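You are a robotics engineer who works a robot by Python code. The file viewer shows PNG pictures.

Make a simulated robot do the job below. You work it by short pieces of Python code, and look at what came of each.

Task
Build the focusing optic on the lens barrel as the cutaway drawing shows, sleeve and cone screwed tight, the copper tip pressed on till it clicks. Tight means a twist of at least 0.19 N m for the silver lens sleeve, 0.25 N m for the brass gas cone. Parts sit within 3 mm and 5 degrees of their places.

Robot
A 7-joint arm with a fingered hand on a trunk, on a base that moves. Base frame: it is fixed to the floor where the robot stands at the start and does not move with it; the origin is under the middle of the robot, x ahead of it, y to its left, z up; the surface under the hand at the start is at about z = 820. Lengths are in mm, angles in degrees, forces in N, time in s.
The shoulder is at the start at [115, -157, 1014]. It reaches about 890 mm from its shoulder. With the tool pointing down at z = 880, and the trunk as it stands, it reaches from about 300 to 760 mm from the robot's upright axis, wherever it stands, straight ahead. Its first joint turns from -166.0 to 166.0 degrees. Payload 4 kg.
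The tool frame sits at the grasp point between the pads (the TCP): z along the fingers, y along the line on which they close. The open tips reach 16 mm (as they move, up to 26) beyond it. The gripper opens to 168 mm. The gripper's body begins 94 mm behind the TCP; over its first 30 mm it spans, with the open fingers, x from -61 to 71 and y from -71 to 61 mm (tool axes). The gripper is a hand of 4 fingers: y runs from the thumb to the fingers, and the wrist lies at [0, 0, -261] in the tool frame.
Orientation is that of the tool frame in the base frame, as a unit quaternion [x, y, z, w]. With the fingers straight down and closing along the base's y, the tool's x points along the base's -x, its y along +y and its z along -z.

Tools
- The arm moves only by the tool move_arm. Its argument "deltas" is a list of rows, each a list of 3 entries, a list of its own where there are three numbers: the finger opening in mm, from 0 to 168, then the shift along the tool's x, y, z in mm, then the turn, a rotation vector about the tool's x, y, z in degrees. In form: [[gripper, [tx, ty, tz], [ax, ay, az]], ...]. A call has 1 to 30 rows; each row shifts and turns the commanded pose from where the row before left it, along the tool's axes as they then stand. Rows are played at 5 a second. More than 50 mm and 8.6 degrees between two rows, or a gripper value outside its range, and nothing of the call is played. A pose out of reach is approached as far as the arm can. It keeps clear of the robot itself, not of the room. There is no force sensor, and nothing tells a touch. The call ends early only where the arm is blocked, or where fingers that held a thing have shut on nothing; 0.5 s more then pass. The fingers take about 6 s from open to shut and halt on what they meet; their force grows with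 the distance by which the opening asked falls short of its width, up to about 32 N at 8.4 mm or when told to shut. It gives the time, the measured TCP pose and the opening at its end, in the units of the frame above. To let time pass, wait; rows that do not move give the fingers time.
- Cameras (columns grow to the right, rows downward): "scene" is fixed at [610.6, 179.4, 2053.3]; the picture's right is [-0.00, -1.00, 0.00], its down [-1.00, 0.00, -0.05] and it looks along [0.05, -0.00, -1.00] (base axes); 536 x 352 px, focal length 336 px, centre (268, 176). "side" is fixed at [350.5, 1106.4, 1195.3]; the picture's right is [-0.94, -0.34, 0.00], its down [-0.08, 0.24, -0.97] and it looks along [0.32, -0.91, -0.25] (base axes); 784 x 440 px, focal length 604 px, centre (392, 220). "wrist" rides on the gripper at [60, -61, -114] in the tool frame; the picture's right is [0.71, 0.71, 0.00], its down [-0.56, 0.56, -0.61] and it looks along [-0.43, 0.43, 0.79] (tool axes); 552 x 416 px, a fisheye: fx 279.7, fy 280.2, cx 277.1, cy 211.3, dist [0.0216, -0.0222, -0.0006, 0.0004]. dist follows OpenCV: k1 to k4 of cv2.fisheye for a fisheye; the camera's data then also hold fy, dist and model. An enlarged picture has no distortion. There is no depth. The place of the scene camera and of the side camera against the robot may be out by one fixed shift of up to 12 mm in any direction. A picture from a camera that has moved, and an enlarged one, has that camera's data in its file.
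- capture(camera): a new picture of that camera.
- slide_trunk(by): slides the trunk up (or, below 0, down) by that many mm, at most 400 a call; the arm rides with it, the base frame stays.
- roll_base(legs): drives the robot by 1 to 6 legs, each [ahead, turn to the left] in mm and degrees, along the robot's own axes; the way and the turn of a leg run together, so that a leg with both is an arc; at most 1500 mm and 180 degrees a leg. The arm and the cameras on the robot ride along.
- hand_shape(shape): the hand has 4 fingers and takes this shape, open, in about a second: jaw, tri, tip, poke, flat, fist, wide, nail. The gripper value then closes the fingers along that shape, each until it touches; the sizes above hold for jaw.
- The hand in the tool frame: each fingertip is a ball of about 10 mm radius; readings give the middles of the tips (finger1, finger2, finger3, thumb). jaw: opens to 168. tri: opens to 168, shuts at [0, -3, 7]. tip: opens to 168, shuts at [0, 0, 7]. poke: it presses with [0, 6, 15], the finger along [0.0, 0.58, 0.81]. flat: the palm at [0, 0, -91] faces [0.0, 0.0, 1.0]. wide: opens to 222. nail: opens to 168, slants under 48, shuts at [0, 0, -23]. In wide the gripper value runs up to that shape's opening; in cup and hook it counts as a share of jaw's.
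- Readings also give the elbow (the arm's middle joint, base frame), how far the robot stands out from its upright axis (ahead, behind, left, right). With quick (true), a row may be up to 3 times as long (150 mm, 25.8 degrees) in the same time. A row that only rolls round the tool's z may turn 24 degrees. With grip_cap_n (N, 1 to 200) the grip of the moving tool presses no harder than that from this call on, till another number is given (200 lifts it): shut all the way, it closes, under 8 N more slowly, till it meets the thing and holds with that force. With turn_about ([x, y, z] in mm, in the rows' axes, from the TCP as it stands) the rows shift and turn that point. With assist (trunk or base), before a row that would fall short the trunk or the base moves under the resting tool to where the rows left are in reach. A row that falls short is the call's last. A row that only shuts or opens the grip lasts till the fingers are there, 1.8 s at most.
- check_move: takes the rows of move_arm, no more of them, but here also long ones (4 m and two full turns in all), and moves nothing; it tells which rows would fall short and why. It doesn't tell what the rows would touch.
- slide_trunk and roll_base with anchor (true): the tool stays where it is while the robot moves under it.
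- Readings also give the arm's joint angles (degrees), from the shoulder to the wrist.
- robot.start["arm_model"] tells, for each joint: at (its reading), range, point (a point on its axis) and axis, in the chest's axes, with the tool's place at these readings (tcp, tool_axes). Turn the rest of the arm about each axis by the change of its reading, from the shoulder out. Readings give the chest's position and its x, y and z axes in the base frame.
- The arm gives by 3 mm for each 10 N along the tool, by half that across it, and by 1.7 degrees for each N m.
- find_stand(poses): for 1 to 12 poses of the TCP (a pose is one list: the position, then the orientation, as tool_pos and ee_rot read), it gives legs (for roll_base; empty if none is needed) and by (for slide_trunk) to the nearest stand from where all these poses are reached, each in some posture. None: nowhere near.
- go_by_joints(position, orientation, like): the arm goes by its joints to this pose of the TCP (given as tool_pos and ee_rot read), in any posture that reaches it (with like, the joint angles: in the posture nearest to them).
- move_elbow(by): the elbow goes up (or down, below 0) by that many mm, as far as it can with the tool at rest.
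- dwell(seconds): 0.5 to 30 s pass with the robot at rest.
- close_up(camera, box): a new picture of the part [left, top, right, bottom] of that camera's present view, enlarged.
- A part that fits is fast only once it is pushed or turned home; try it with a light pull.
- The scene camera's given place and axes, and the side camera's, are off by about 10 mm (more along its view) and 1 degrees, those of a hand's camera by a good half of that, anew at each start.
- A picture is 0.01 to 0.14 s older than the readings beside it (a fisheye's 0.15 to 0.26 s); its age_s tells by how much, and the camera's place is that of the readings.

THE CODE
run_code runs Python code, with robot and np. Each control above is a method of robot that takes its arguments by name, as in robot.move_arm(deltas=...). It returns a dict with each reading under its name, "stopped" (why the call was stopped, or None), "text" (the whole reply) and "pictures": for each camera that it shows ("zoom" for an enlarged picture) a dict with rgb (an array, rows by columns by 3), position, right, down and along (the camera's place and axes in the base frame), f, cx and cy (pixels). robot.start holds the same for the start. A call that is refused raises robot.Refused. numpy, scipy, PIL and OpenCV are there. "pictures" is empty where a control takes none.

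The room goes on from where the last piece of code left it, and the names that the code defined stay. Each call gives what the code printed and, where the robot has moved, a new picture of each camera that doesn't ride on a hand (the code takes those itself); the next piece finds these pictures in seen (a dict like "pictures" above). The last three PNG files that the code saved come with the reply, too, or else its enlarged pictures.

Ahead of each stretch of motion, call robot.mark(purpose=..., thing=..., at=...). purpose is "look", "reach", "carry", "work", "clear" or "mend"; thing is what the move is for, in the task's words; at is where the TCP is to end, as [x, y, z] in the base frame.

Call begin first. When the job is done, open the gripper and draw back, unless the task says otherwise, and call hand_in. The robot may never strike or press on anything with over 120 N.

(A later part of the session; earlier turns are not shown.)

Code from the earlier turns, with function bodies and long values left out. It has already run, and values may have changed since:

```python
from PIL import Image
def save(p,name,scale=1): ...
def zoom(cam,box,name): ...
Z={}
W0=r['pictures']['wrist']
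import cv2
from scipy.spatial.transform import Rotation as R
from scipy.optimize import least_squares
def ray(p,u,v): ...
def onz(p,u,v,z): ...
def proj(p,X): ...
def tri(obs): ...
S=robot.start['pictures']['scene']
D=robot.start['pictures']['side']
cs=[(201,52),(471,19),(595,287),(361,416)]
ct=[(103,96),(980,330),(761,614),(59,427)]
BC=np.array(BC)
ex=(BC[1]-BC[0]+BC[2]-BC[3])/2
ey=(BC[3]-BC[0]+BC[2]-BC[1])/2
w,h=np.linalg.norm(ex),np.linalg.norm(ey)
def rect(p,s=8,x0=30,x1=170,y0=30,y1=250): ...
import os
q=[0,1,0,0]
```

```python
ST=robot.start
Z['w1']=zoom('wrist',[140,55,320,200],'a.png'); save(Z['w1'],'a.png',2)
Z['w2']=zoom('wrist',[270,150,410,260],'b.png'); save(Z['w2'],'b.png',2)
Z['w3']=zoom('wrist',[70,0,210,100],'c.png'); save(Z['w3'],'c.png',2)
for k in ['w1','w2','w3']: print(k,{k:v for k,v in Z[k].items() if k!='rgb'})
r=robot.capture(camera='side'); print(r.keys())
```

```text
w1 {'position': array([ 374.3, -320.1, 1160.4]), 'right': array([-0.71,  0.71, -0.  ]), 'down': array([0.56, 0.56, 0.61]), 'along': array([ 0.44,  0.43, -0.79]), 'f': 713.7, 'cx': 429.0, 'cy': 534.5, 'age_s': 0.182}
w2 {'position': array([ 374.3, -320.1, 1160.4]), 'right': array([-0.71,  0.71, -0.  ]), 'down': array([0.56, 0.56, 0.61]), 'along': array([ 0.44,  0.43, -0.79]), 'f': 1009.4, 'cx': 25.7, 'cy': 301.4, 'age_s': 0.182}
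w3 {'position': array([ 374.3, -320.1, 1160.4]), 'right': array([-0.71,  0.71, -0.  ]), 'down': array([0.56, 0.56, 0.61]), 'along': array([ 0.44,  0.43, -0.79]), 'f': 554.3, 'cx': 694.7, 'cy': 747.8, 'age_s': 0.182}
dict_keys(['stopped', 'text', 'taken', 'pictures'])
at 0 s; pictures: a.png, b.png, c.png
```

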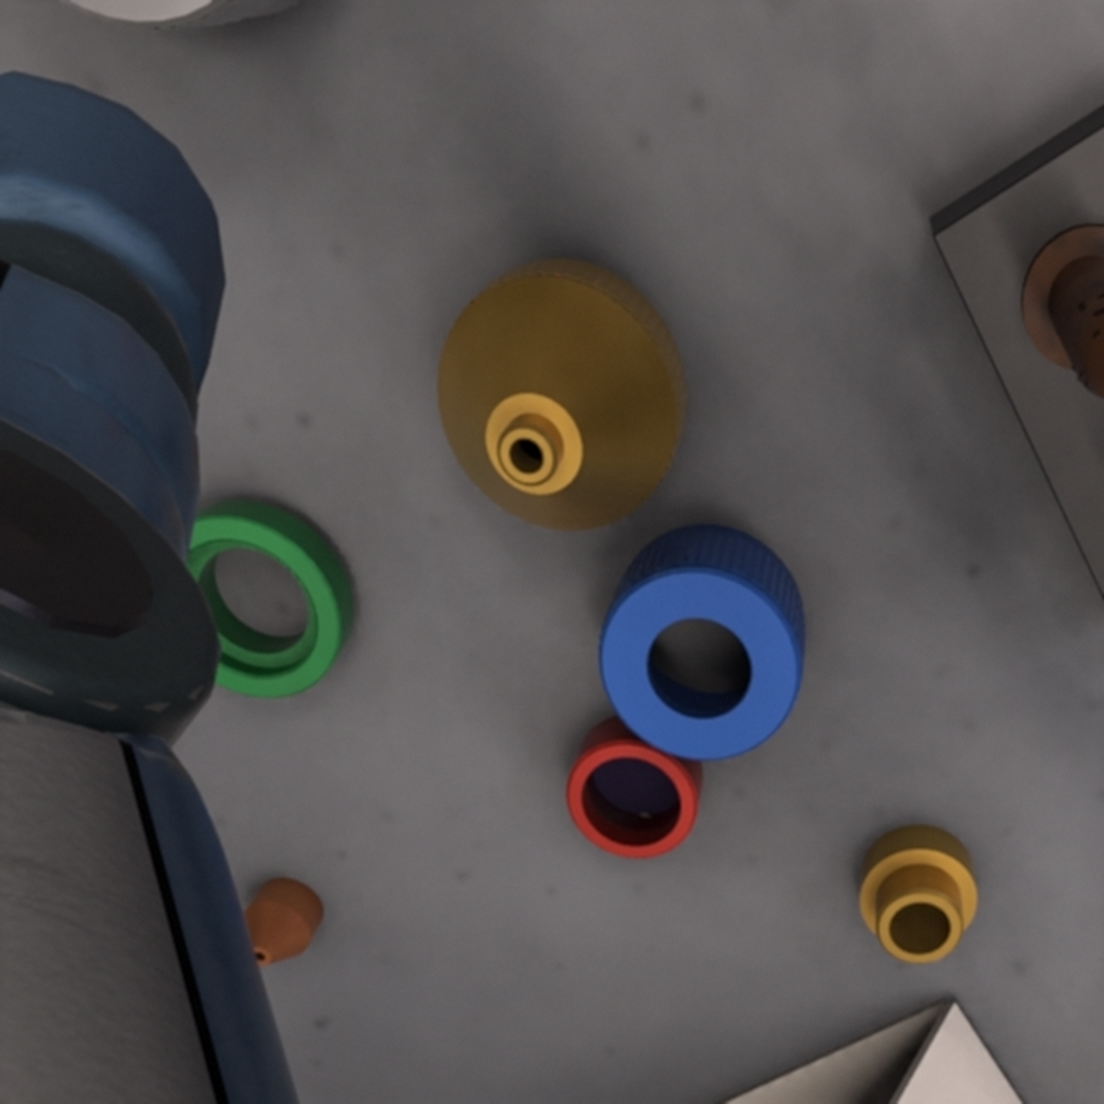

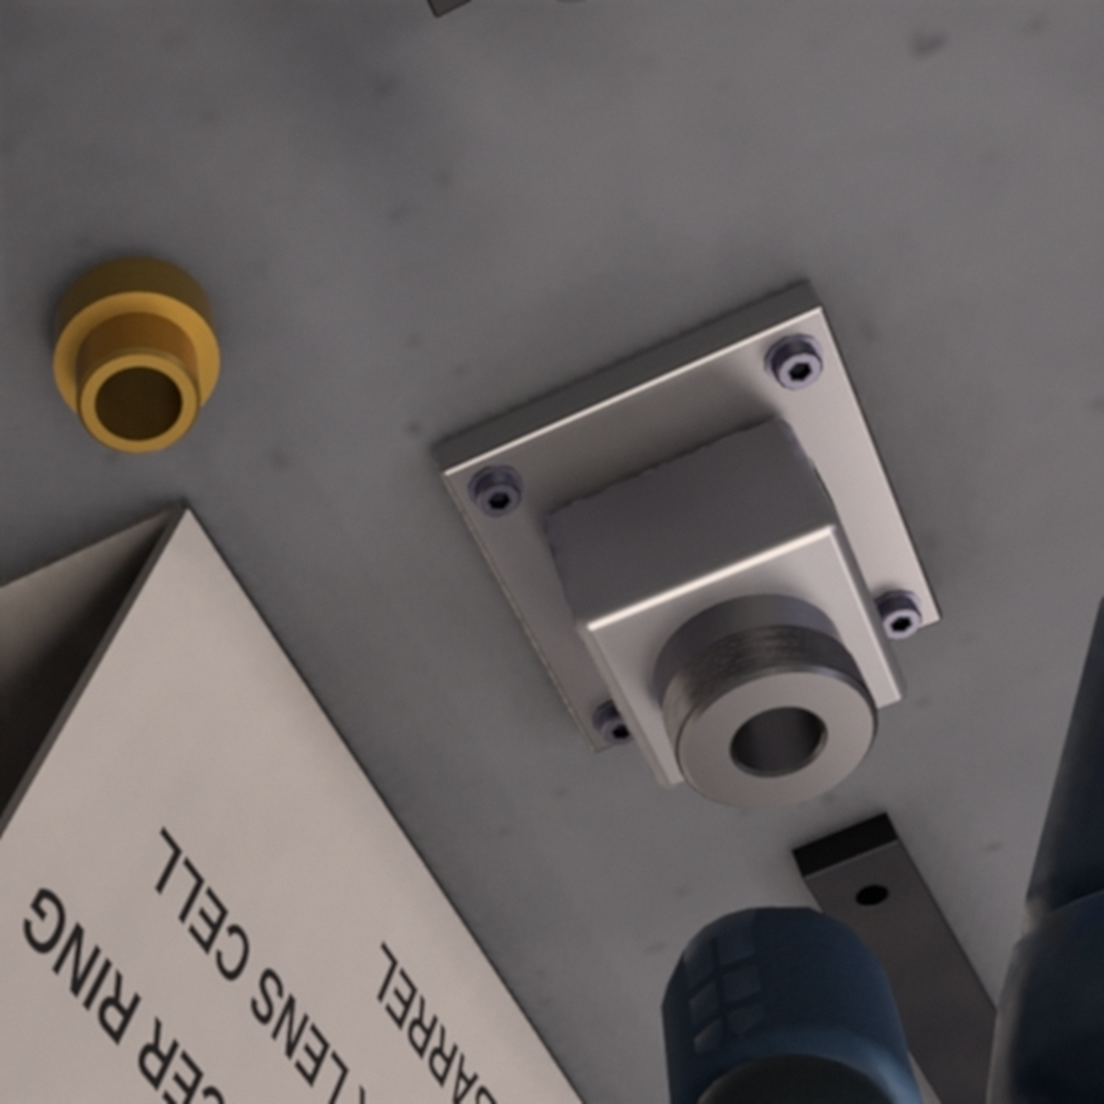

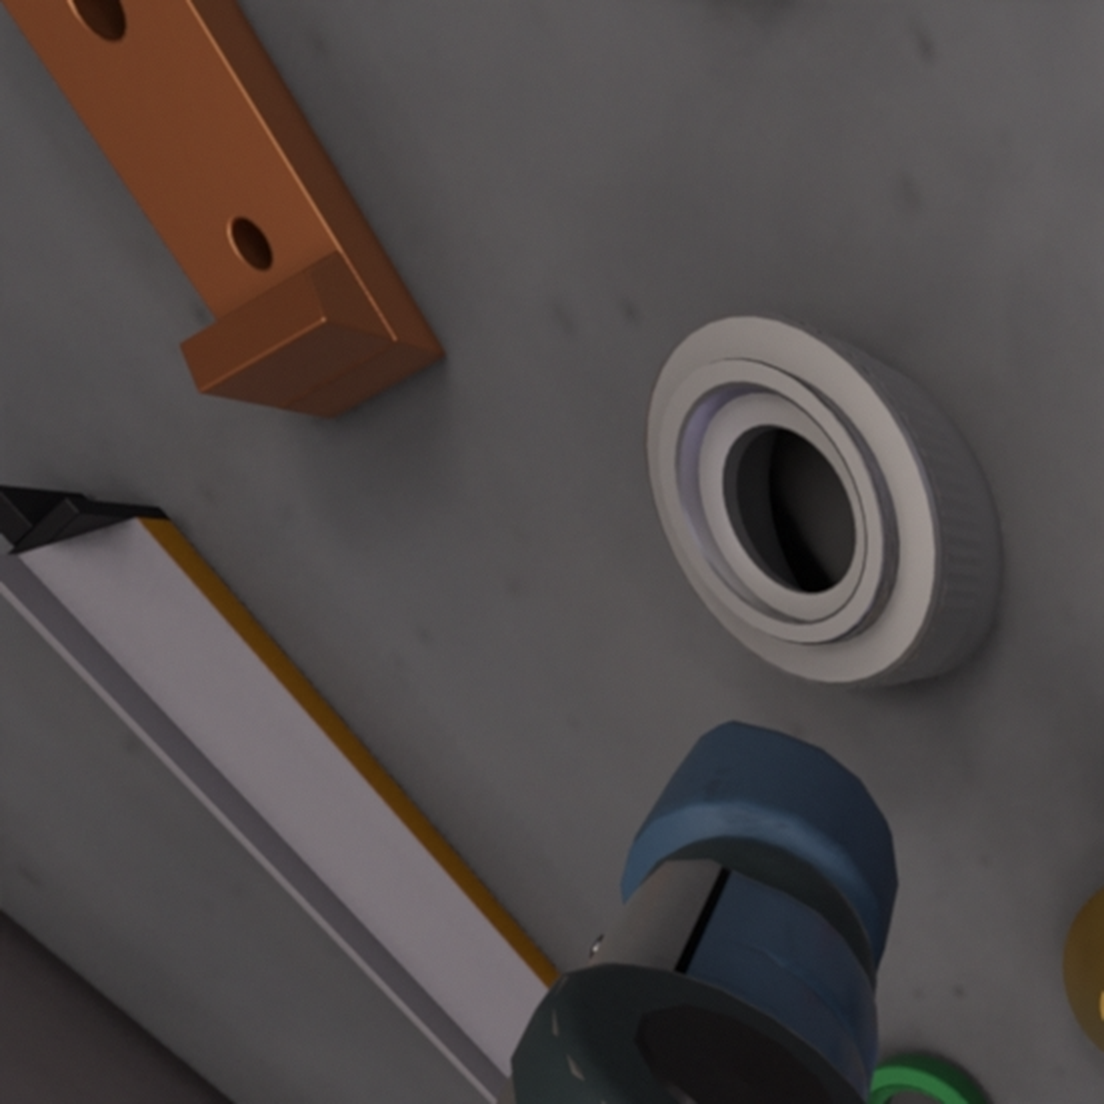

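```python
Z['tq']=zoom('scene',[285,200,375,259],'a.png'); save(Z['tq'],'a.png',2)
Z['sq']=zoom('side',[470,195,600,275],'b.png'); save(Z['sq'],'b.png',2)
Z['th']=zoom('scene',[365,208,485,292],'c.png'); save(Z['th'],'c.png',2)
```

```text
at 0 s; pictures: a.png, b.png, c.png
```

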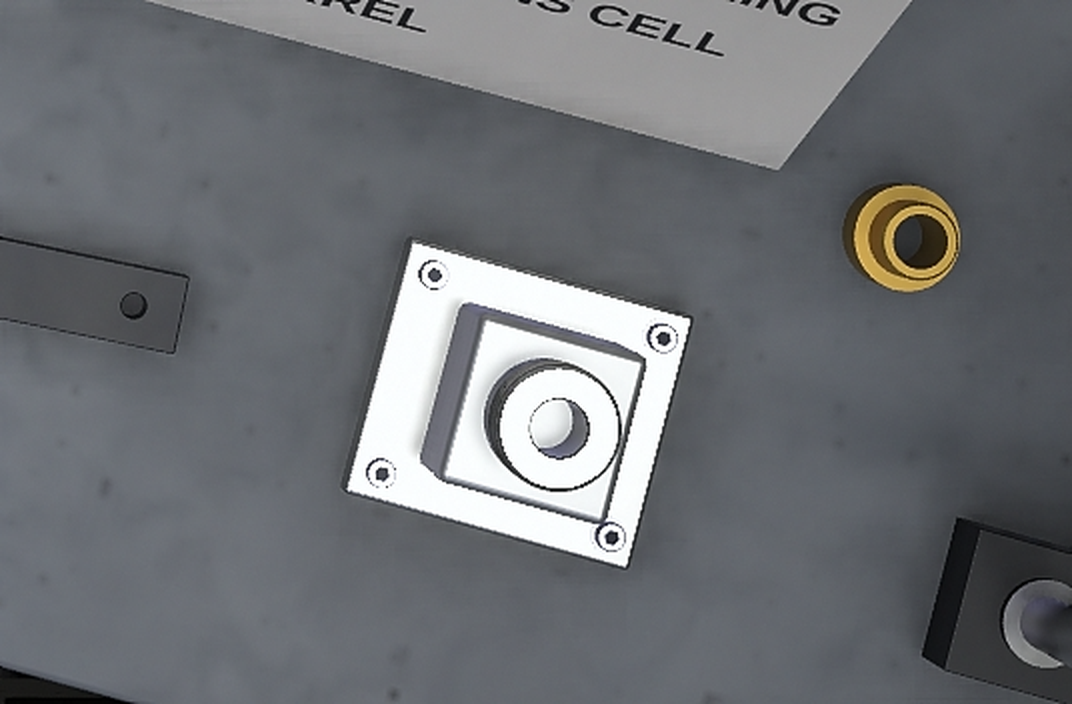

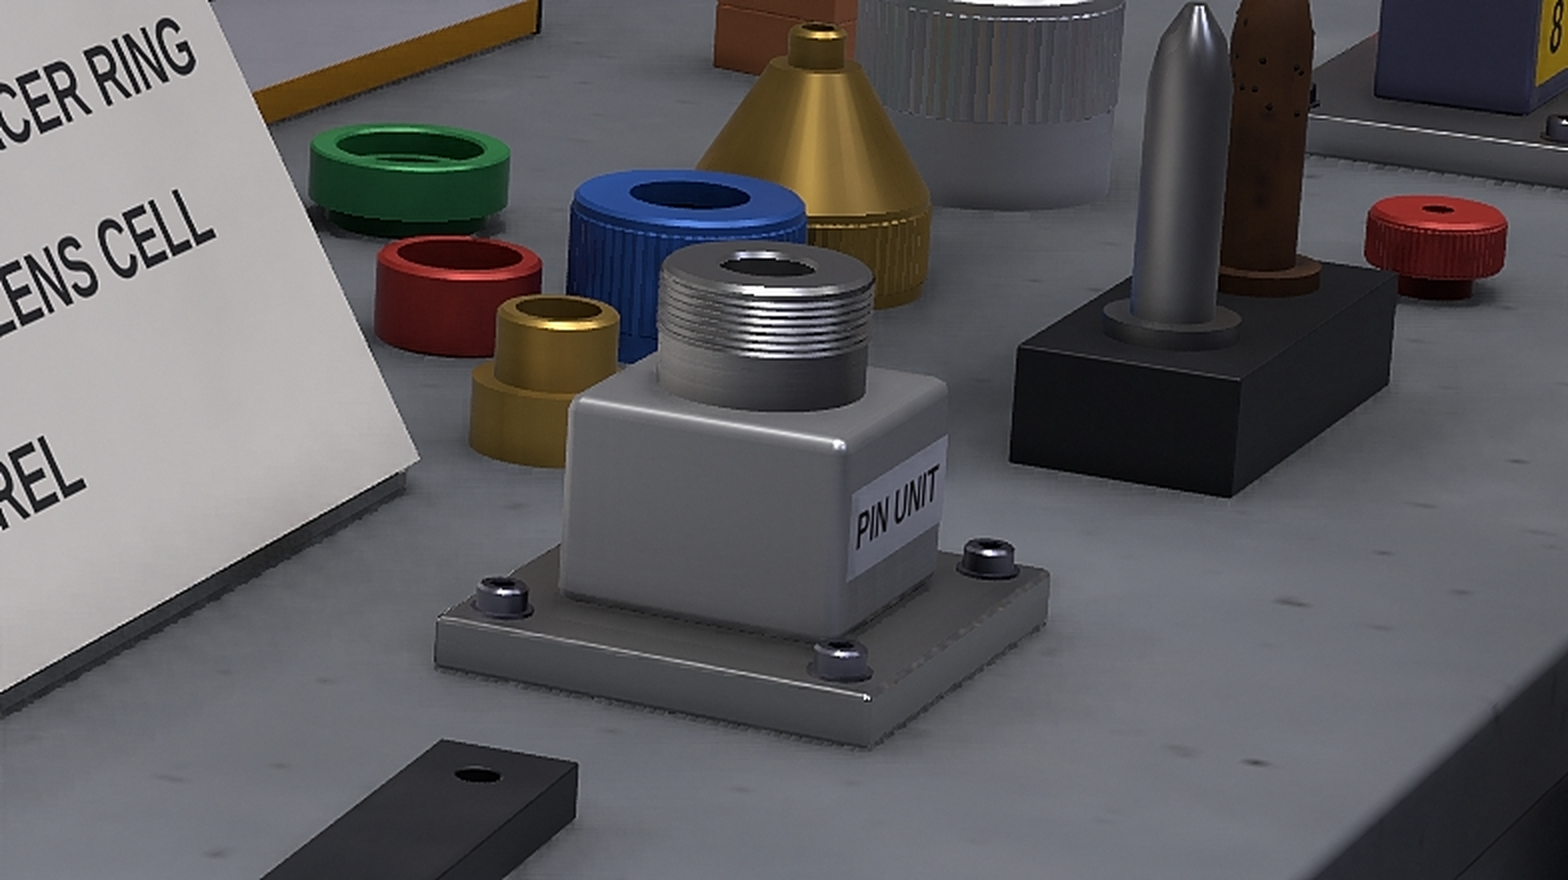

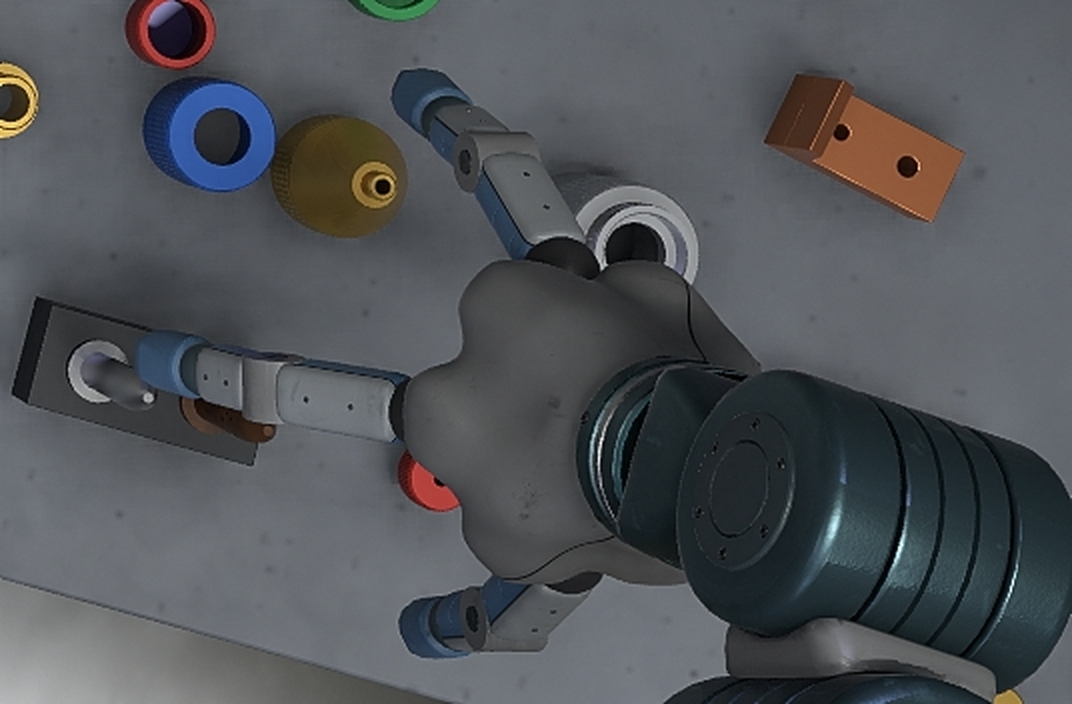

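```python
def camname(p):
    pos=np.array(p['position'])
    if np.linalg.norm(pos-S['position'])<1: return 'scene'
    if np.linalg.norm(pos-D['position'])<1: return 'side'
    return 'wrist'
CAL={'scene':np.zeros(6),'side':np.zeros(6),'wrist':np.zeros(6)}
def fix(p,cal=None):
    c=(cal or CAL)[camname(p)]
    M=np.stack([p['right'],p['down'],p['along']],1)
    q=dict(p); q['position']=np.array(p['position'])+M@c[:3]
    M2=M@R.from_rotvec(np.radians(c[3:])).as_matrix()
    q['right'],q['down'],q['along']=M2.T
    return q
OBS=[]
def ob(n,k,u,v,s=2,sig=0.6): OBS.append((n,Z[k] if isinstance(k,str) else k,u/s,v/s,sig))
for n,l in dict(pA=[('tq',434,275),('sq',503,583),('w2',620,731)],pB=[('tq',663,338),('w2',499,499)],pC=[('tq',381,473),('sq',841,646),('w2',902,623)],
  pD=[('tq',611,538),('sq',989,544),('w2',799,370)],ph=[('tq',559,428),('sq',768,264),('w2',778,741)],bar=[('tq',133,305),('sq',478,774),('w2',871,895)],
  bush=[('tq',921,241),('sq',559,309),('w2',139,403),('w1',920,928)],bBR=[('tq',779,169),('sq',418,460),('w2',188,510)],
  nut=[('tp',330,496),('sq',689,194),('w1',699,667)],red=[('tp',275,367),('sq',460,254),('w1',632,799)],cone=[('tp',523,556),('sq',818,28),('w1',526,456)],
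  green=[('tp',541,296),('sq',410,145)],tip=[('tp',401,78),('w1',259,957)],sleeve=[('sp',1078,188),('w3',773,503)],
  b1=[('tb',448,227),('sb',368,518)],b2=[('tb',380,455),('sb',842,692)],b3=[('tb',609,519),('sb',1204,444)],barrel=[('tb',489,370),('sb',786,158)],
  blue=[('tl',725,390),('sl',1264,178)],black=[('tl',302,260),('sl',256,536)],bTL=[('d3',103,96),('d0',402,104)],bTR=[('d3',980,330),('d0',942,38)],bBL=[('d3',59,427),('d0',722,832)],
  pin=[('th',149,398),('sq',1197,5)]).items():
    for k,u,v in l: ob(n,k,u,v,sig=1.5 if n in('black','bTL','bTR','bBL','sleeve') else 0.6)
def pose(r): return np.array(r['tool_pos'],float),R.from_quat(r['ee_rot']).as_matrix()
P,M=pose(ST); FT=P+np.array(ST['fingertips'])@M.T; print(FT)
KN=[(FT[2],Z['sh'],349/1.5,551/1.5,3),(FT[1],Z['sh'],551/1.5,583/1.5,3),(FT[0],Z['sh'],801/1.5,568/1.5,3),(FT[3],Z['sh'],586/1.5,540/1.5,3),
    (FT[2],Z['th'],418/2,96/2,2.5),(FT[1],Z['th'],162/2,360/2,2.5),(FT[0],Z['th'],426/2,630/2,2.5)]
HT=dict(red=18,green=17.5,blue=17.5,black=19.5,cone=56,sleeve=58,tip=26)
def BA():
    global LM,ZT
    names=sorted({o[0] for o in OBS})
    X0=[tri([(fix(o[1]),o[2],o[3]) for o in OBS if o[0]==n])[0] for n in names]
    def f(x):
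        cal={'scene':x[:6],'side':x[6:12],'wrist':x[12:18]}; zt=x[18]; L=dict(zip(names,x[19:].reshape(-1,3)))
        cache={}
        def fx(p):
            if id(p) not in cache: cache[id(p)]=fix(p,cal)
            return cache[id(p)]
        r=[(proj(fx(p),L[n])[0]-[u,v])/s for n,p,u,v,s in OBS]
        r+=[(proj(fx(p),X)[0]-[u,v])/s for X,p,u,v,s in KN]
        r+=[x[:6]/[12,12,16,1,1,1],x[6:12]/[12,12,16,1,1,1],x[12:18]/[4,4,5,.5,.5,.5],[(zt-820)/6]]
        r+=[[(L[n][2]-zt-h)/0.5] for n,h in HT.items()]
        return np.concatenate(r)
    s=least_squares(f,np.concatenate([CAL['scene'],CAL['side'],CAL['wrist'],[820],np.ravel(X0)]))
    x=s.x; CAL.update(scene=x[:6],side=x[6:12],wrist=x[12:18]); ZT=x[18]; LM=dict(zip(names,x[19:].reshape(-1,3)))
    sd=np.sqrt(np.diag(np.linalg.inv(s.jac.T@s.jac)))
    print('cost',s.cost,CAL,ZT,sd[:19])
    for i,n in enumerate(names): print(n,LM[n],sd[19+3*i:22+3*i])
    for i,o in enumerate(OBS+KN):
        if np.abs(s.fun[2*i:2*i+2]).max()>1.5: print('res',o[0],camname(o[1]),s.fun[2*i:2*i+2])
BA()
```

```text
[[ 341.6 -258.4 1038.2]
 [ 434.2 -166.  1037.1]
 [ 526.7 -258.4 1038.3]
 [ 433.7 -352.2 1037.6]]
cost 14.95434170644062 {'scene': array([ 6.69,  5.07,  9.32, -0.13,  0.22, -0.24]), 'side': array([ 3.27, 11.98, 10.88, -0.27,  0.53, -0.22]), 'wrist': array([-4.07,  3.43, -3.93, -0.31,  0.05, -0.03])} 818.0859072489505 [5.24 4.93 5.97 0.25 0.24 0.27 6.32 3.45 7.85 0.18 0.26 0.19 1.45 1.61 1.42 0.2  0.25 0.25 1.55]
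b1 [655.58 529.87 833.81] [3.98 4.77 1.77]
b2 [586.41 548.8  834.6 ] [3.95 4.82 1.92]
b3 [567.64 479.7  834.34] [3.62 4.39 1.89]
bBL [637.35 272.05 824.16] [3.1  3.66 2.13]
bBR [ 530.15 -130.34  824.08] [1.39 1.5  1.63]
bTL [ 781.38  231.49 1082.09] [3.2  3.54 1.61]
bTR [ 675.5  -169.09 1081.56] [1.9  2.21 2.01]
bar [488.99  66.02 829.2 ] [1.84 2.09 1.7 ]
barrel [611.84 504.54 876.26] [3.75 4.54 1.65]
black [916.98 522.42 837.69] [4.77 5.16 1.59]
blue [878.86 394.35 835.42] [4.16 4.4  1.6 ]
bush [ 510.05 -167.27  846.45] [1.22 1.39 1.53]
cone [ 478.01 -313.35  874.21] [1.08 1.51 1.45]
green [ 566.07 -337.6   835.58] [1.48 1.85 1.64]
nut [ 496.1  -256.19  849.6 ] [1.13 1.42 1.53]
pA [498.82 -24.35 833.93] [1.55 1.72 1.62]
pB [479.91 -93.13 833.47] [1.33 1.49 1.68]
pC [439.29  -7.86 834.06] [1.52 1.73 1.69]
pD [420.55 -77.14 834.1 ] [1.3  1.49 1.67]
ph [459.82 -50.92 888.58] [1.3  1.53 1.4 ]
pin [ 397.45 -204.12  908.  ] [0.9  1.3  1.33]
red [ 540.17 -242.22  836.12] [1.29 1.49 1.59]
sleeve [ 449.88 -420.94  875.89] [1.33 2.04 1.55]
tip [ 643.61 -285.45  844.18] [1.79 1.8  1.62]
res bBR scene [-1.7  -0.17]
at 0 s; pictures: none, as the robot has not moved
```

```python
Sf,Df=fix(S),fix(D)
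N=np.array([np.cos(np.radians(-15)),np.sin(np.radians(-15)),0]);T=np.array([-N[1],N[0],0])
def nt(X): return np.array([X@N,X@T,X[2]])
for n,(u,v) in dict(edge1=(0,177),edge2=(260,253),edge3=(536,322),back1=(0,42),back2=(536,181)).items(): X=onz(Sf,u,v,818);print(n,X,nt(X))
Z['tc']=zoom('scene',[130,85,240,220],'x.png')
for n,a,b in [('rod1',(230,251),(157,199)),('rod2',(646,362),(313,167))]:
    X,e=tri([(fix(Z['tc']),a[0]/2,a[1]/2),(Df,*b)]);print(n,X,e,nt(X));LM[n]=X
X,e=tri([(fix(Z['tc']),157/2,23/2),(Df,43,155)]);print('board2 top',X,e,nt(X))
for n in ['barrel','black','blue','green','red','cone','sleeve','tip','nut','bush','pin','bTL','bTR','bBL','bBR']: print(n,nt(LM[n]))
print('led',tri([(fix(Z['tr']),211/2,593/2),(fix(Z['sr']),1003/1.5,240/1.5)]))
for n,(u,v,z) in dict(cl=(110,620,840),cr=(420,625,840),cm=(265,595,840),cm2=(265,580,780),bl=(92,500,260),br=(392,500,260),bf=(200,385,260),bump=(150,364,100)).items(): print(n,onz(fix(Z['tr']),u/2,v/2,z))
print('wall floor',nt(onz(fix(Z['sr']),620/1.5,468/1.5,0)),nt(onz(fix(Z['sr']),780/1.5,305/1.5,0)),'leg',nt(onz(fix(Z['sr']),550/1.5,575/1.5,0)),'cab',onz(fix(Z['sr']),925/1.5,408/1.5,0),onz(fix(Z['sr']),1170/1.5,460/1.5,0))
print('bench corner',nt(onz(fix(Z['sr']),928/1.5,94/1.5,818)))
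os.remove('x.png')
save(zoom('scene',[0,0,300,352],'a.png'),'a.png',2)
```

```text
edge1 [ 661.81 1144.85  818.  ] [ 342.95 1277.13  818.  ]
edge2 [389.11 196.1  818.  ] [325.1  290.12 818.  ]
edge3 [ 145.48 -795.79  818.  ] [ 346.48 -731.02  818.  ]
back1 [1164.66 1166.24  818.  ] [ 823.13 1427.94  818.  ]
back2 [ 652.11 -815.09  818.  ] [ 840.85 -618.54  818.  ]
rod1 [ 784.65  595.41 1039.34] [np.float64(0.4031097298996811), np.float64(0.4031097298996582)] [ 603.81  778.21 1039.34]
rod2 [ 721.83  355.27 1038.33] [np.float64(0.4901098535176899), np.float64(0.4901098535177063)] [ 605.28  529.99 1038.33]
board2 top [ 904.7   620.76 1082.6 ] [np.float64(0.3235851411270808), np.float64(0.32358514112710957)] [ 713.21  833.76 1082.6 ]
barrel [460.41 645.71 876.26]
black [750.53 741.96 837.69]
blue [746.85 608.38 835.42]
green [ 634.16 -179.58  835.58]
red [584.46 -94.16 836.12]
cone [ 542.82 -178.95  874.21]
sleeve [ 543.49 -290.16  875.89]
tip [ 695.56 -109.15  844.18]
nut [ 545.51 -119.06  849.6 ]
bush [535.96 -29.56 846.45]
pin [436.74 -94.29 908.  ]
bTL [ 694.84  425.84 1082.09]
bTR [ 696.25   11.5  1081.56]
bBL [545.22 427.74 824.16]
bBR [545.82  11.32 824.08]
led (array([177.84,  92.19, 891.09]), [np.float64(0.0131743903787053), np.float64(0.013174390378711352)])
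cl [132.24 189.91 840.  ]
cr [ 127.56 -121.09  840.  ]
cm [156.92  34.39 840.  ]
cm2 [150.04  27.44 780.  ]
bl [ 79.28 225.65 260.  ]
br [  79.79 -222.6   260.  ]
bf [249.25  64.3  260.  ]
bump [251.1 136.4 100. ]
wall floor [  821.81 -1085.59     0.  ] [  809.44 -2110.03     0.  ] leg [ 781.75 -679.56    0.  ] cab [  -38.84 -1731.71     0.  ] [ -447.13 -1640.89     0.  ]
bench corner [ 337.05 -736.67  818.  ]
at 0 s; pictures: a.png
```

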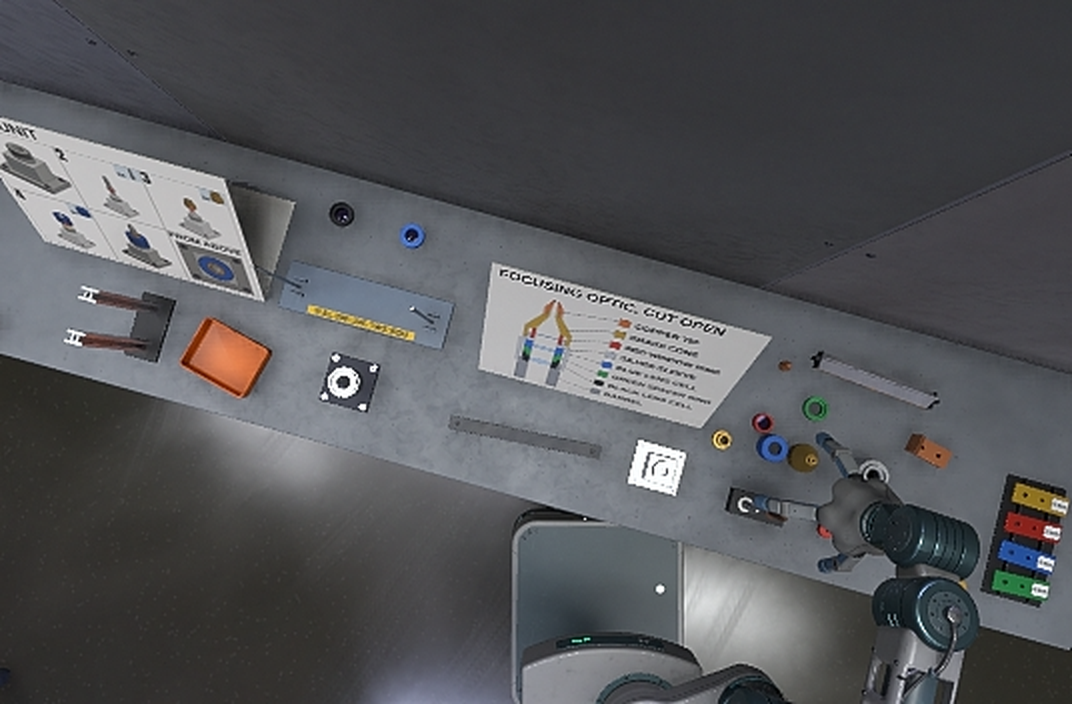

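```python
p=zoom('side',[380,330,580,440],'a.png')
im=np.clip((p['rgb']/255.)**0.6*255,0,255).astype('uint8'); Image.fromarray(im).save('a.png')
for n_,t_ in [(385,350),(385,200),(385,0),(782,350),(782,0)]:
    print(n_,t_,proj(Df,[n_*N+t_*T+[0,0,z] for z in (780,400,0)]).ravel())
AM=ST['arm_model']
def fk(q,r):
    cp=np.array(r['chest position']);ca=np.array(r['chest axes']).T
    pts=np.array(AM['point']+[AM['tcp']],float);ax=np.array(AM['axis'],float)
    for i in range(7):
        Rm=R.from_rotvec(ax[i]/np.linalg.norm(ax[i])*np.radians(q[i]-AM['at'][i])).as_matrix()
        pts[i+1:]=(pts[i+1:]-pts[i])@Rm.T+pts[i]; ax[i+1:]=ax[i+1:]@Rm.T
    return pts@ca.T+cp
R0=R.from_quat([0,1,0,0])
def ori(psi): return R.from_euler('z',psi,degrees=True)*R0
def yaw_of(r):
    m=(R.from_quat(r['ee_rot'])*R0.inv()).as_matrix(); return np.degrees(np.arctan2(m[1,0]-m[0,1],m[0,0]+m[1,1]))
def W(n,t,z): return n*N+t*T+np.array([0,0,z])
cur=ST
def show(r):
    P,M=pose(r)
    print('t',r['clock'],'pos',P,'nt',nt(P)[:2],'yaw %.2f'%yaw_of(r),'tilt',np.degrees(M[:2,2]),'w',r['gripper_width'],'stopped',r['stopped'])
    print('  q',r['joint angles'],'tips',r['fingertips'],'base',r['robot x, y, heading'],'chest',r['chest position'])
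def rows_from(P0,R0_,seq):
    rows=[];P=np.array(P0,float);Rc=R0_
    for g,Pn,Rn in seq:
        rows.append([float(g),[float(v) for v in Rc.inv().apply(Pn-P)],[float(v) for v in np.degrees((Rc.inv()*Rn).as_rotvec())]]);P=np.array(Pn,float);Rc=Rn
    return rows
def path(pts,psi=None,g=None,step=40,n=None,rad=40,start=None,ease=True,g0=None,gfrac=1.0):
    """smooth path through pts (corners rounded), yaw and opening blended on the way"""
    P0,Rs,psi0=start if start else (pose(cur)[0],R.from_quat(cur['ee_rot']),yaw_of(cur))
    if psi is None: psi=psi0
    pts=[np.array(P0,float)]+[np.array(p,float) for p in pts]
    d=[pts[0]]
    for i in range(1,len(pts)-1):
        a,b,c=pts[i-1:i+2]; la,lc=np.linalg.norm(a-b),np.linalg.norm(c-b)
        A=b+(a-b)/la*min(rad,la/2);C=b+(c-b)/lc*min(rad,lc/2)
        d+=[(1-s)**2*A+2*s*(1-s)*b+s*s*C for s in np.linspace(0,1,12)]
    d.append(pts[-1]);d=np.array(d);L=np.r_[0,np.cumsum(np.linalg.norm(np.diff(d,axis=0),axis=1)+1e-9)]
    if n is None: n=int(np.ceil(max(L[-1]/step,abs(psi-psi0)/7.5,1)))+(2 if ease else 0)
    w=np.ones(n)
    if ease and n>=5: w[[0,-1]]=.35;w[[1,-2]]=.72
    s=np.cumsum(w)/w.sum()
    seq=[(g if g0 is None else g0+(g-g0)*min(1,x/gfrac),np.array([np.interp(x*L[-1],L,d[:,k]) for k in range(3)]),ori(psi0+(psi-psi0)*x)) for x in s]
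    return rows_from(P0,Rs,seq)
rows=path([[205,-335,1045]],psi=-110,g=62)
print(len(rows)); print(robot.check_move(deltas=rows)['text'])
```

```text
385 350 [505.46 332.58 493.31 539.49 482.78 718.67]
385 200 [541.17 301.56 527.26 489.31 514.96 655.29]
385 0 [577.69 269.83 562.77 436.83 549.29 587.67]
782 350 [309.65 280.1  314.97 455.12 319.75 611.94]
782 0 [409.62 237.23 407.57 382.63 405.67 516.84]
17
every row is in reach
fingertips at the last pose, as now bent (base frame): [[238.0, -247.0, 1039.0], [294.0, -366.0, 1039.0], [174.0, -422.0, 1039.0], [119.0, -303.0, 1039.0]]
at 0 s; pictures: scene, side, a.png
```

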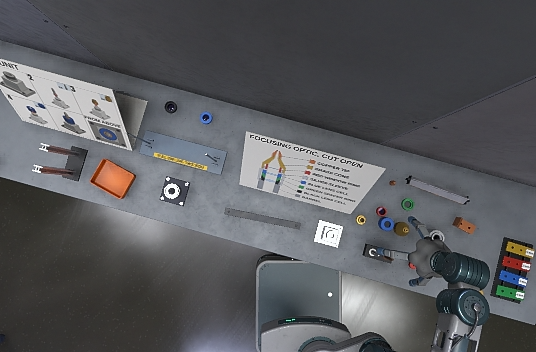

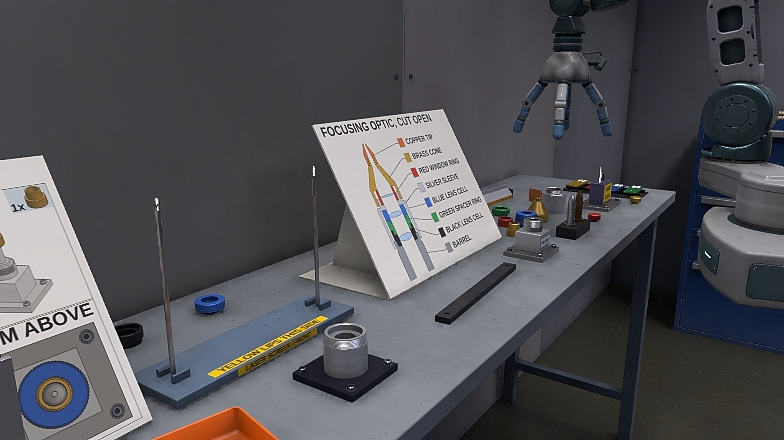

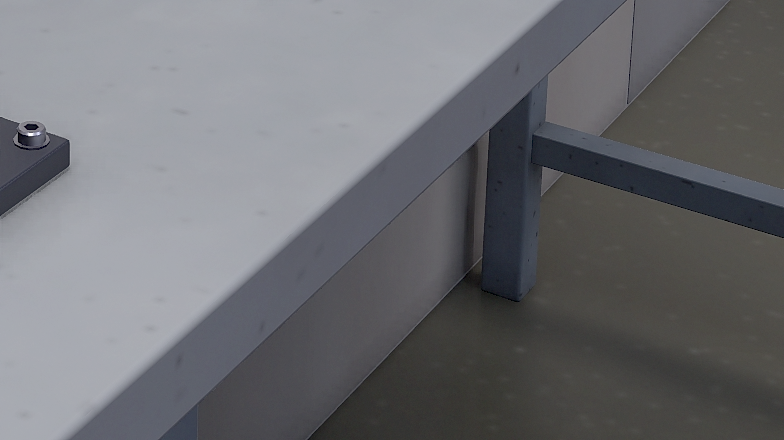

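```python
robot.mark(purpose='reach',thing='black lens cell',at=[917,522,840])
rows=path([[316,-285,1045]],psi=-120,g=62)
cur=robot.move_arm(deltas=rows); show(cur); print(cur['pictures'].keys())
Z['w4']=zoom('wrist',[130,0,430,300],'a.png'); save(Z['w4'],'a.png',2)
Z['sh2']=zoom('side',[540,20,690,150],'b.png'); save(Z['sh2'],'b.png',2); RD={'w4':cur}
cur=robot.roll_base(legs=[[160,40]]); show(cur); print(cur['stands out'])
save(zoom('scene',[200,190,450,352],'c.png'),'c.png',2)
```

```text
t 4.1 pos [ 317.6 -284.1 1045.3] nt [ 380.31 -192.22] yaw -119.90 tilt [0.1  0.06] w 60.5 stopped None
  q [69.7, -36.7, -18.1, 125.0, -0.3, 73.1, -2.9] tips [[41.8, 0.3, 7.4], [0.7, 41.0, 7.2], [-40.9, -0.5, 7.5], [-0.5, -40.7, 7.5]] base [-1.6, -1.7, 0.0] chest [0.1, 0.3, 1094.1]
dict_keys([])
t 6.4 pos [ 571.5   41.5 1046.2] nt [541.29 188.  ] yaw -79.54 tilt [0. 0.] w 60.5 stopped None
  q [69.7, -36.7, -18.3, 124.9, -0.1, 73.3, -3.1] tips [[41.8, 0.3, 7.4], [0.7, 41.0, 7.2], [-40.9, -0.5, 7.5], [-0.5, -40.7, 7.5]] base [144.4, 56.5, 40.0] chest [146.8, 54.6, 1094.3]
[395.0, 264.0, 267.0, 363.0]
at 6 s; pictures: scene, side, a.png, b.png, c.png
```

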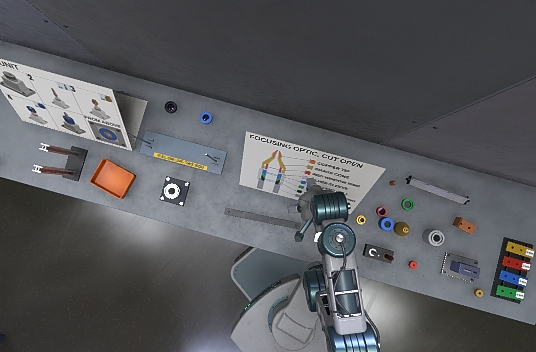

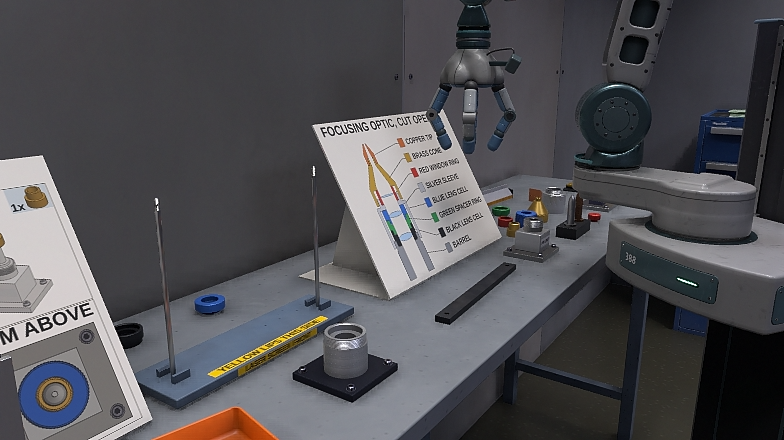

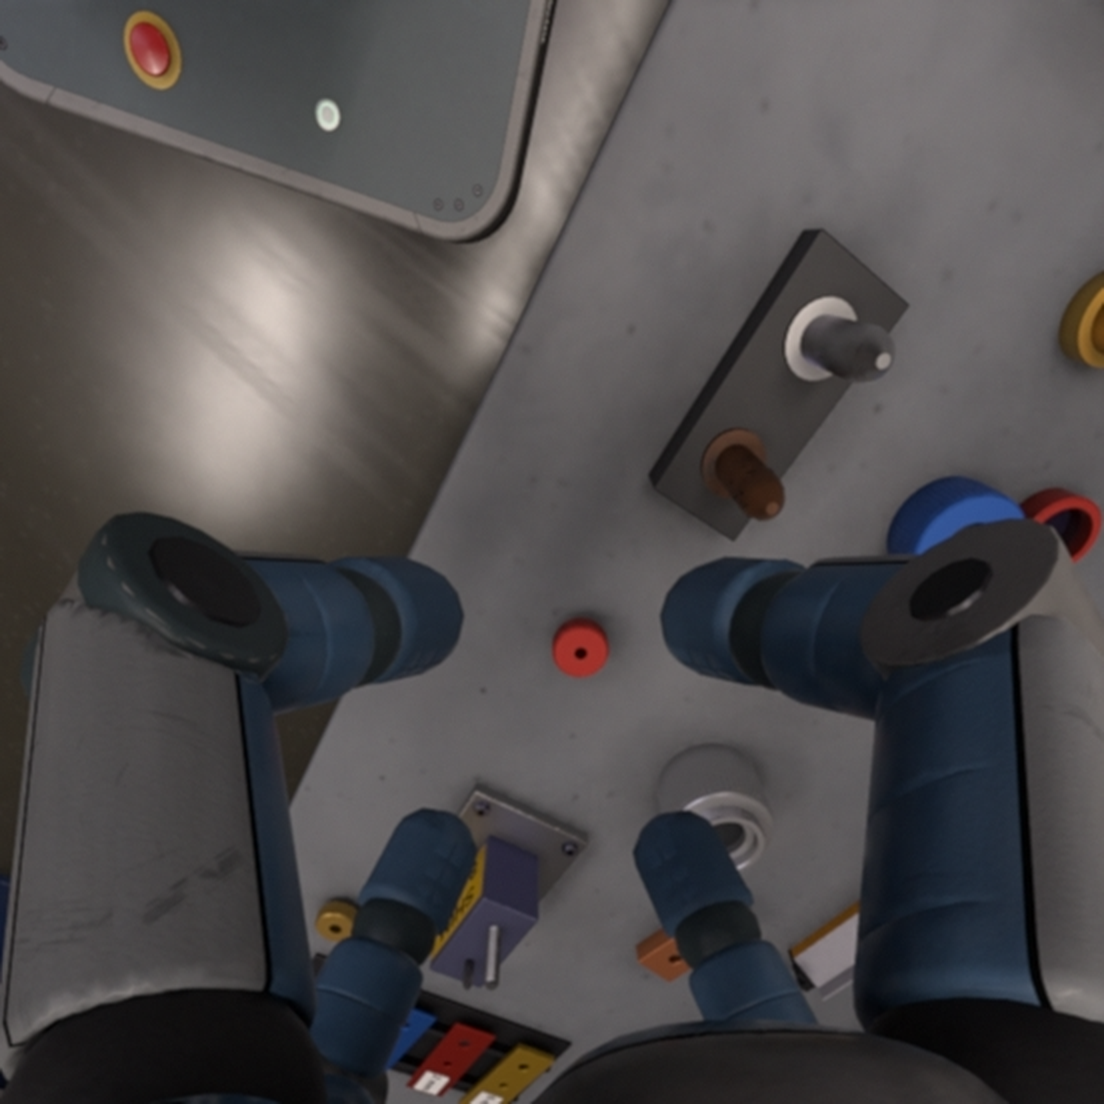

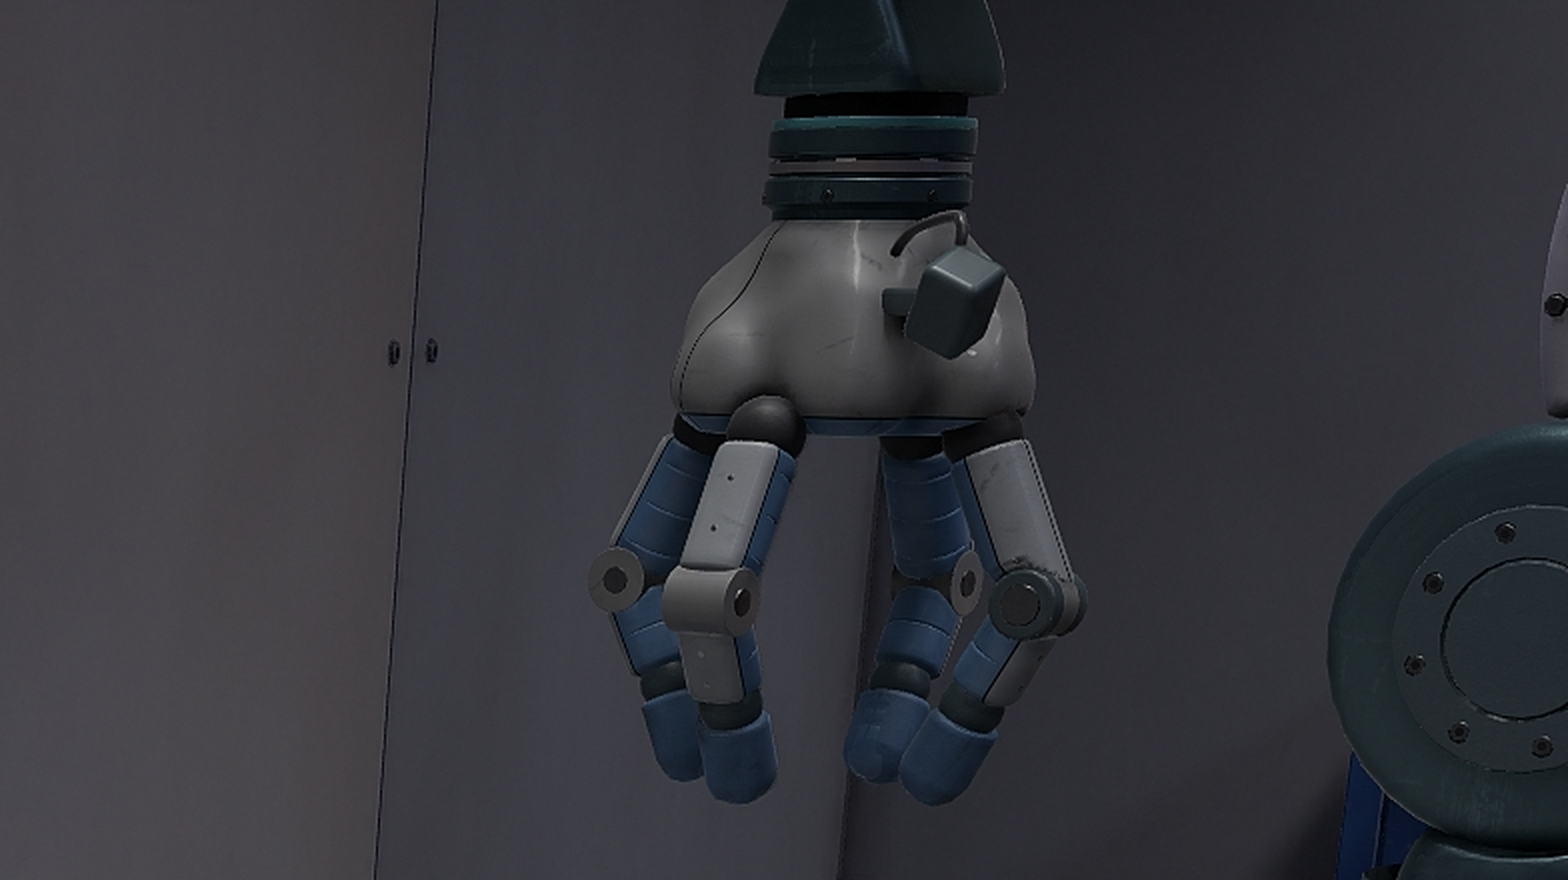

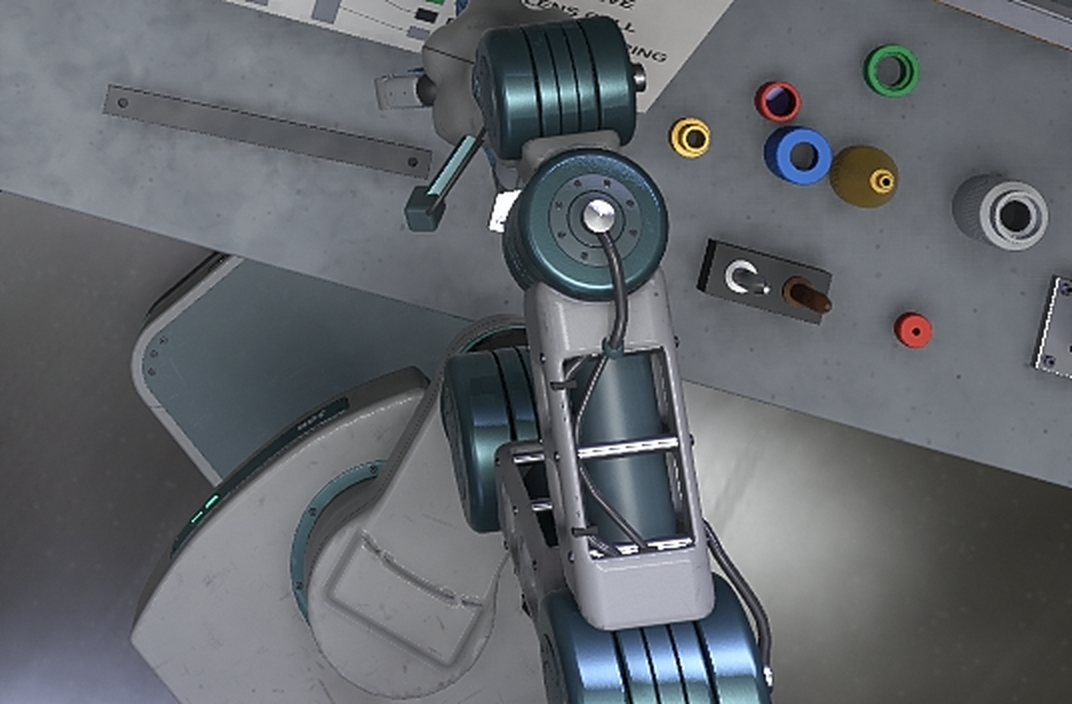

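```python
Z['tp2']=zoom('scene',[358,200,458,275],'x.png'); os.remove('x.png')
cur=robot.roll_base(legs=[[140,35],[100,0]]); show(cur); print(cur['stands out'], nt(np.array(cur['chest position'])))
def wz(Xs,name,margin=10,scale=2):
    """wrist enlargement round the world points Xs"""
    p=robot.capture(camera='wrist')['pictures']['wrist']; uv=proj(fix(p),Xs)
    c=(uv.min(0)+uv.max(0))/2; h=(uv.max(0)-uv.min(0)).max()/2+margin
    box=[int(max(0,c[0]-h)),int(max(0,c[1]-h)),int(min(552,c[0]+h)),int(min(416,c[1]+h))]
    z=robot.close_up(camera='wrist',box=box)['pictures']['zoom']; z['rd']=cur
    if name: save(z,name,scale)
    return z
def circ(c,r,n=36,M=np.eye(3)):
    a=np.linspace(0,2*np.pi,n,endpoint=False); return np.array(c)+r*np.stack([np.cos(a),np.sin(a),0*a],1)@M.T
Z['w5']=wz(np.vstack([circ(LM['barrel'],30),circ(LM['barrel']-[0,0,45],62)]),'a.png')
print(proj(fix(Z['w5']),[LM[k] for k in ['barrel','b1','b2','b3']])*2)
save(Z['tp2'],'b.png',2)
save(robot.capture(camera='wrist')['pictures']['wrist'],'c.png',2)
```

```text
t 9.3 pos [ 607.8  494.1 1046.7] nt [459.21 634.57] yaw -45.43 tilt [-0.06  0.15] w 60.5 stopped None
  q [69.7, -36.7, -18.2, 124.8, -0.1, 73.3, -3.2] tips [[41.8, 0.3, 7.4], [0.7, 41.0, 7.2], [-40.9, -0.5, 7.5], [-0.5, -40.7, 7.5]] base [248.7, 270.1, 74.3] chest [247.6, 266.8, 1094.6]
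[394.0, 255.0, 267.0, 363.0] [ 170.11  321.79 1094.6 ]
[[558.03 735.65]
 [691.38 916.78]
 [849.12 469.26]
 [380.27 327.4 ]]
at 9 s; pictures: scene, side, a.png, b.png, c.png
```

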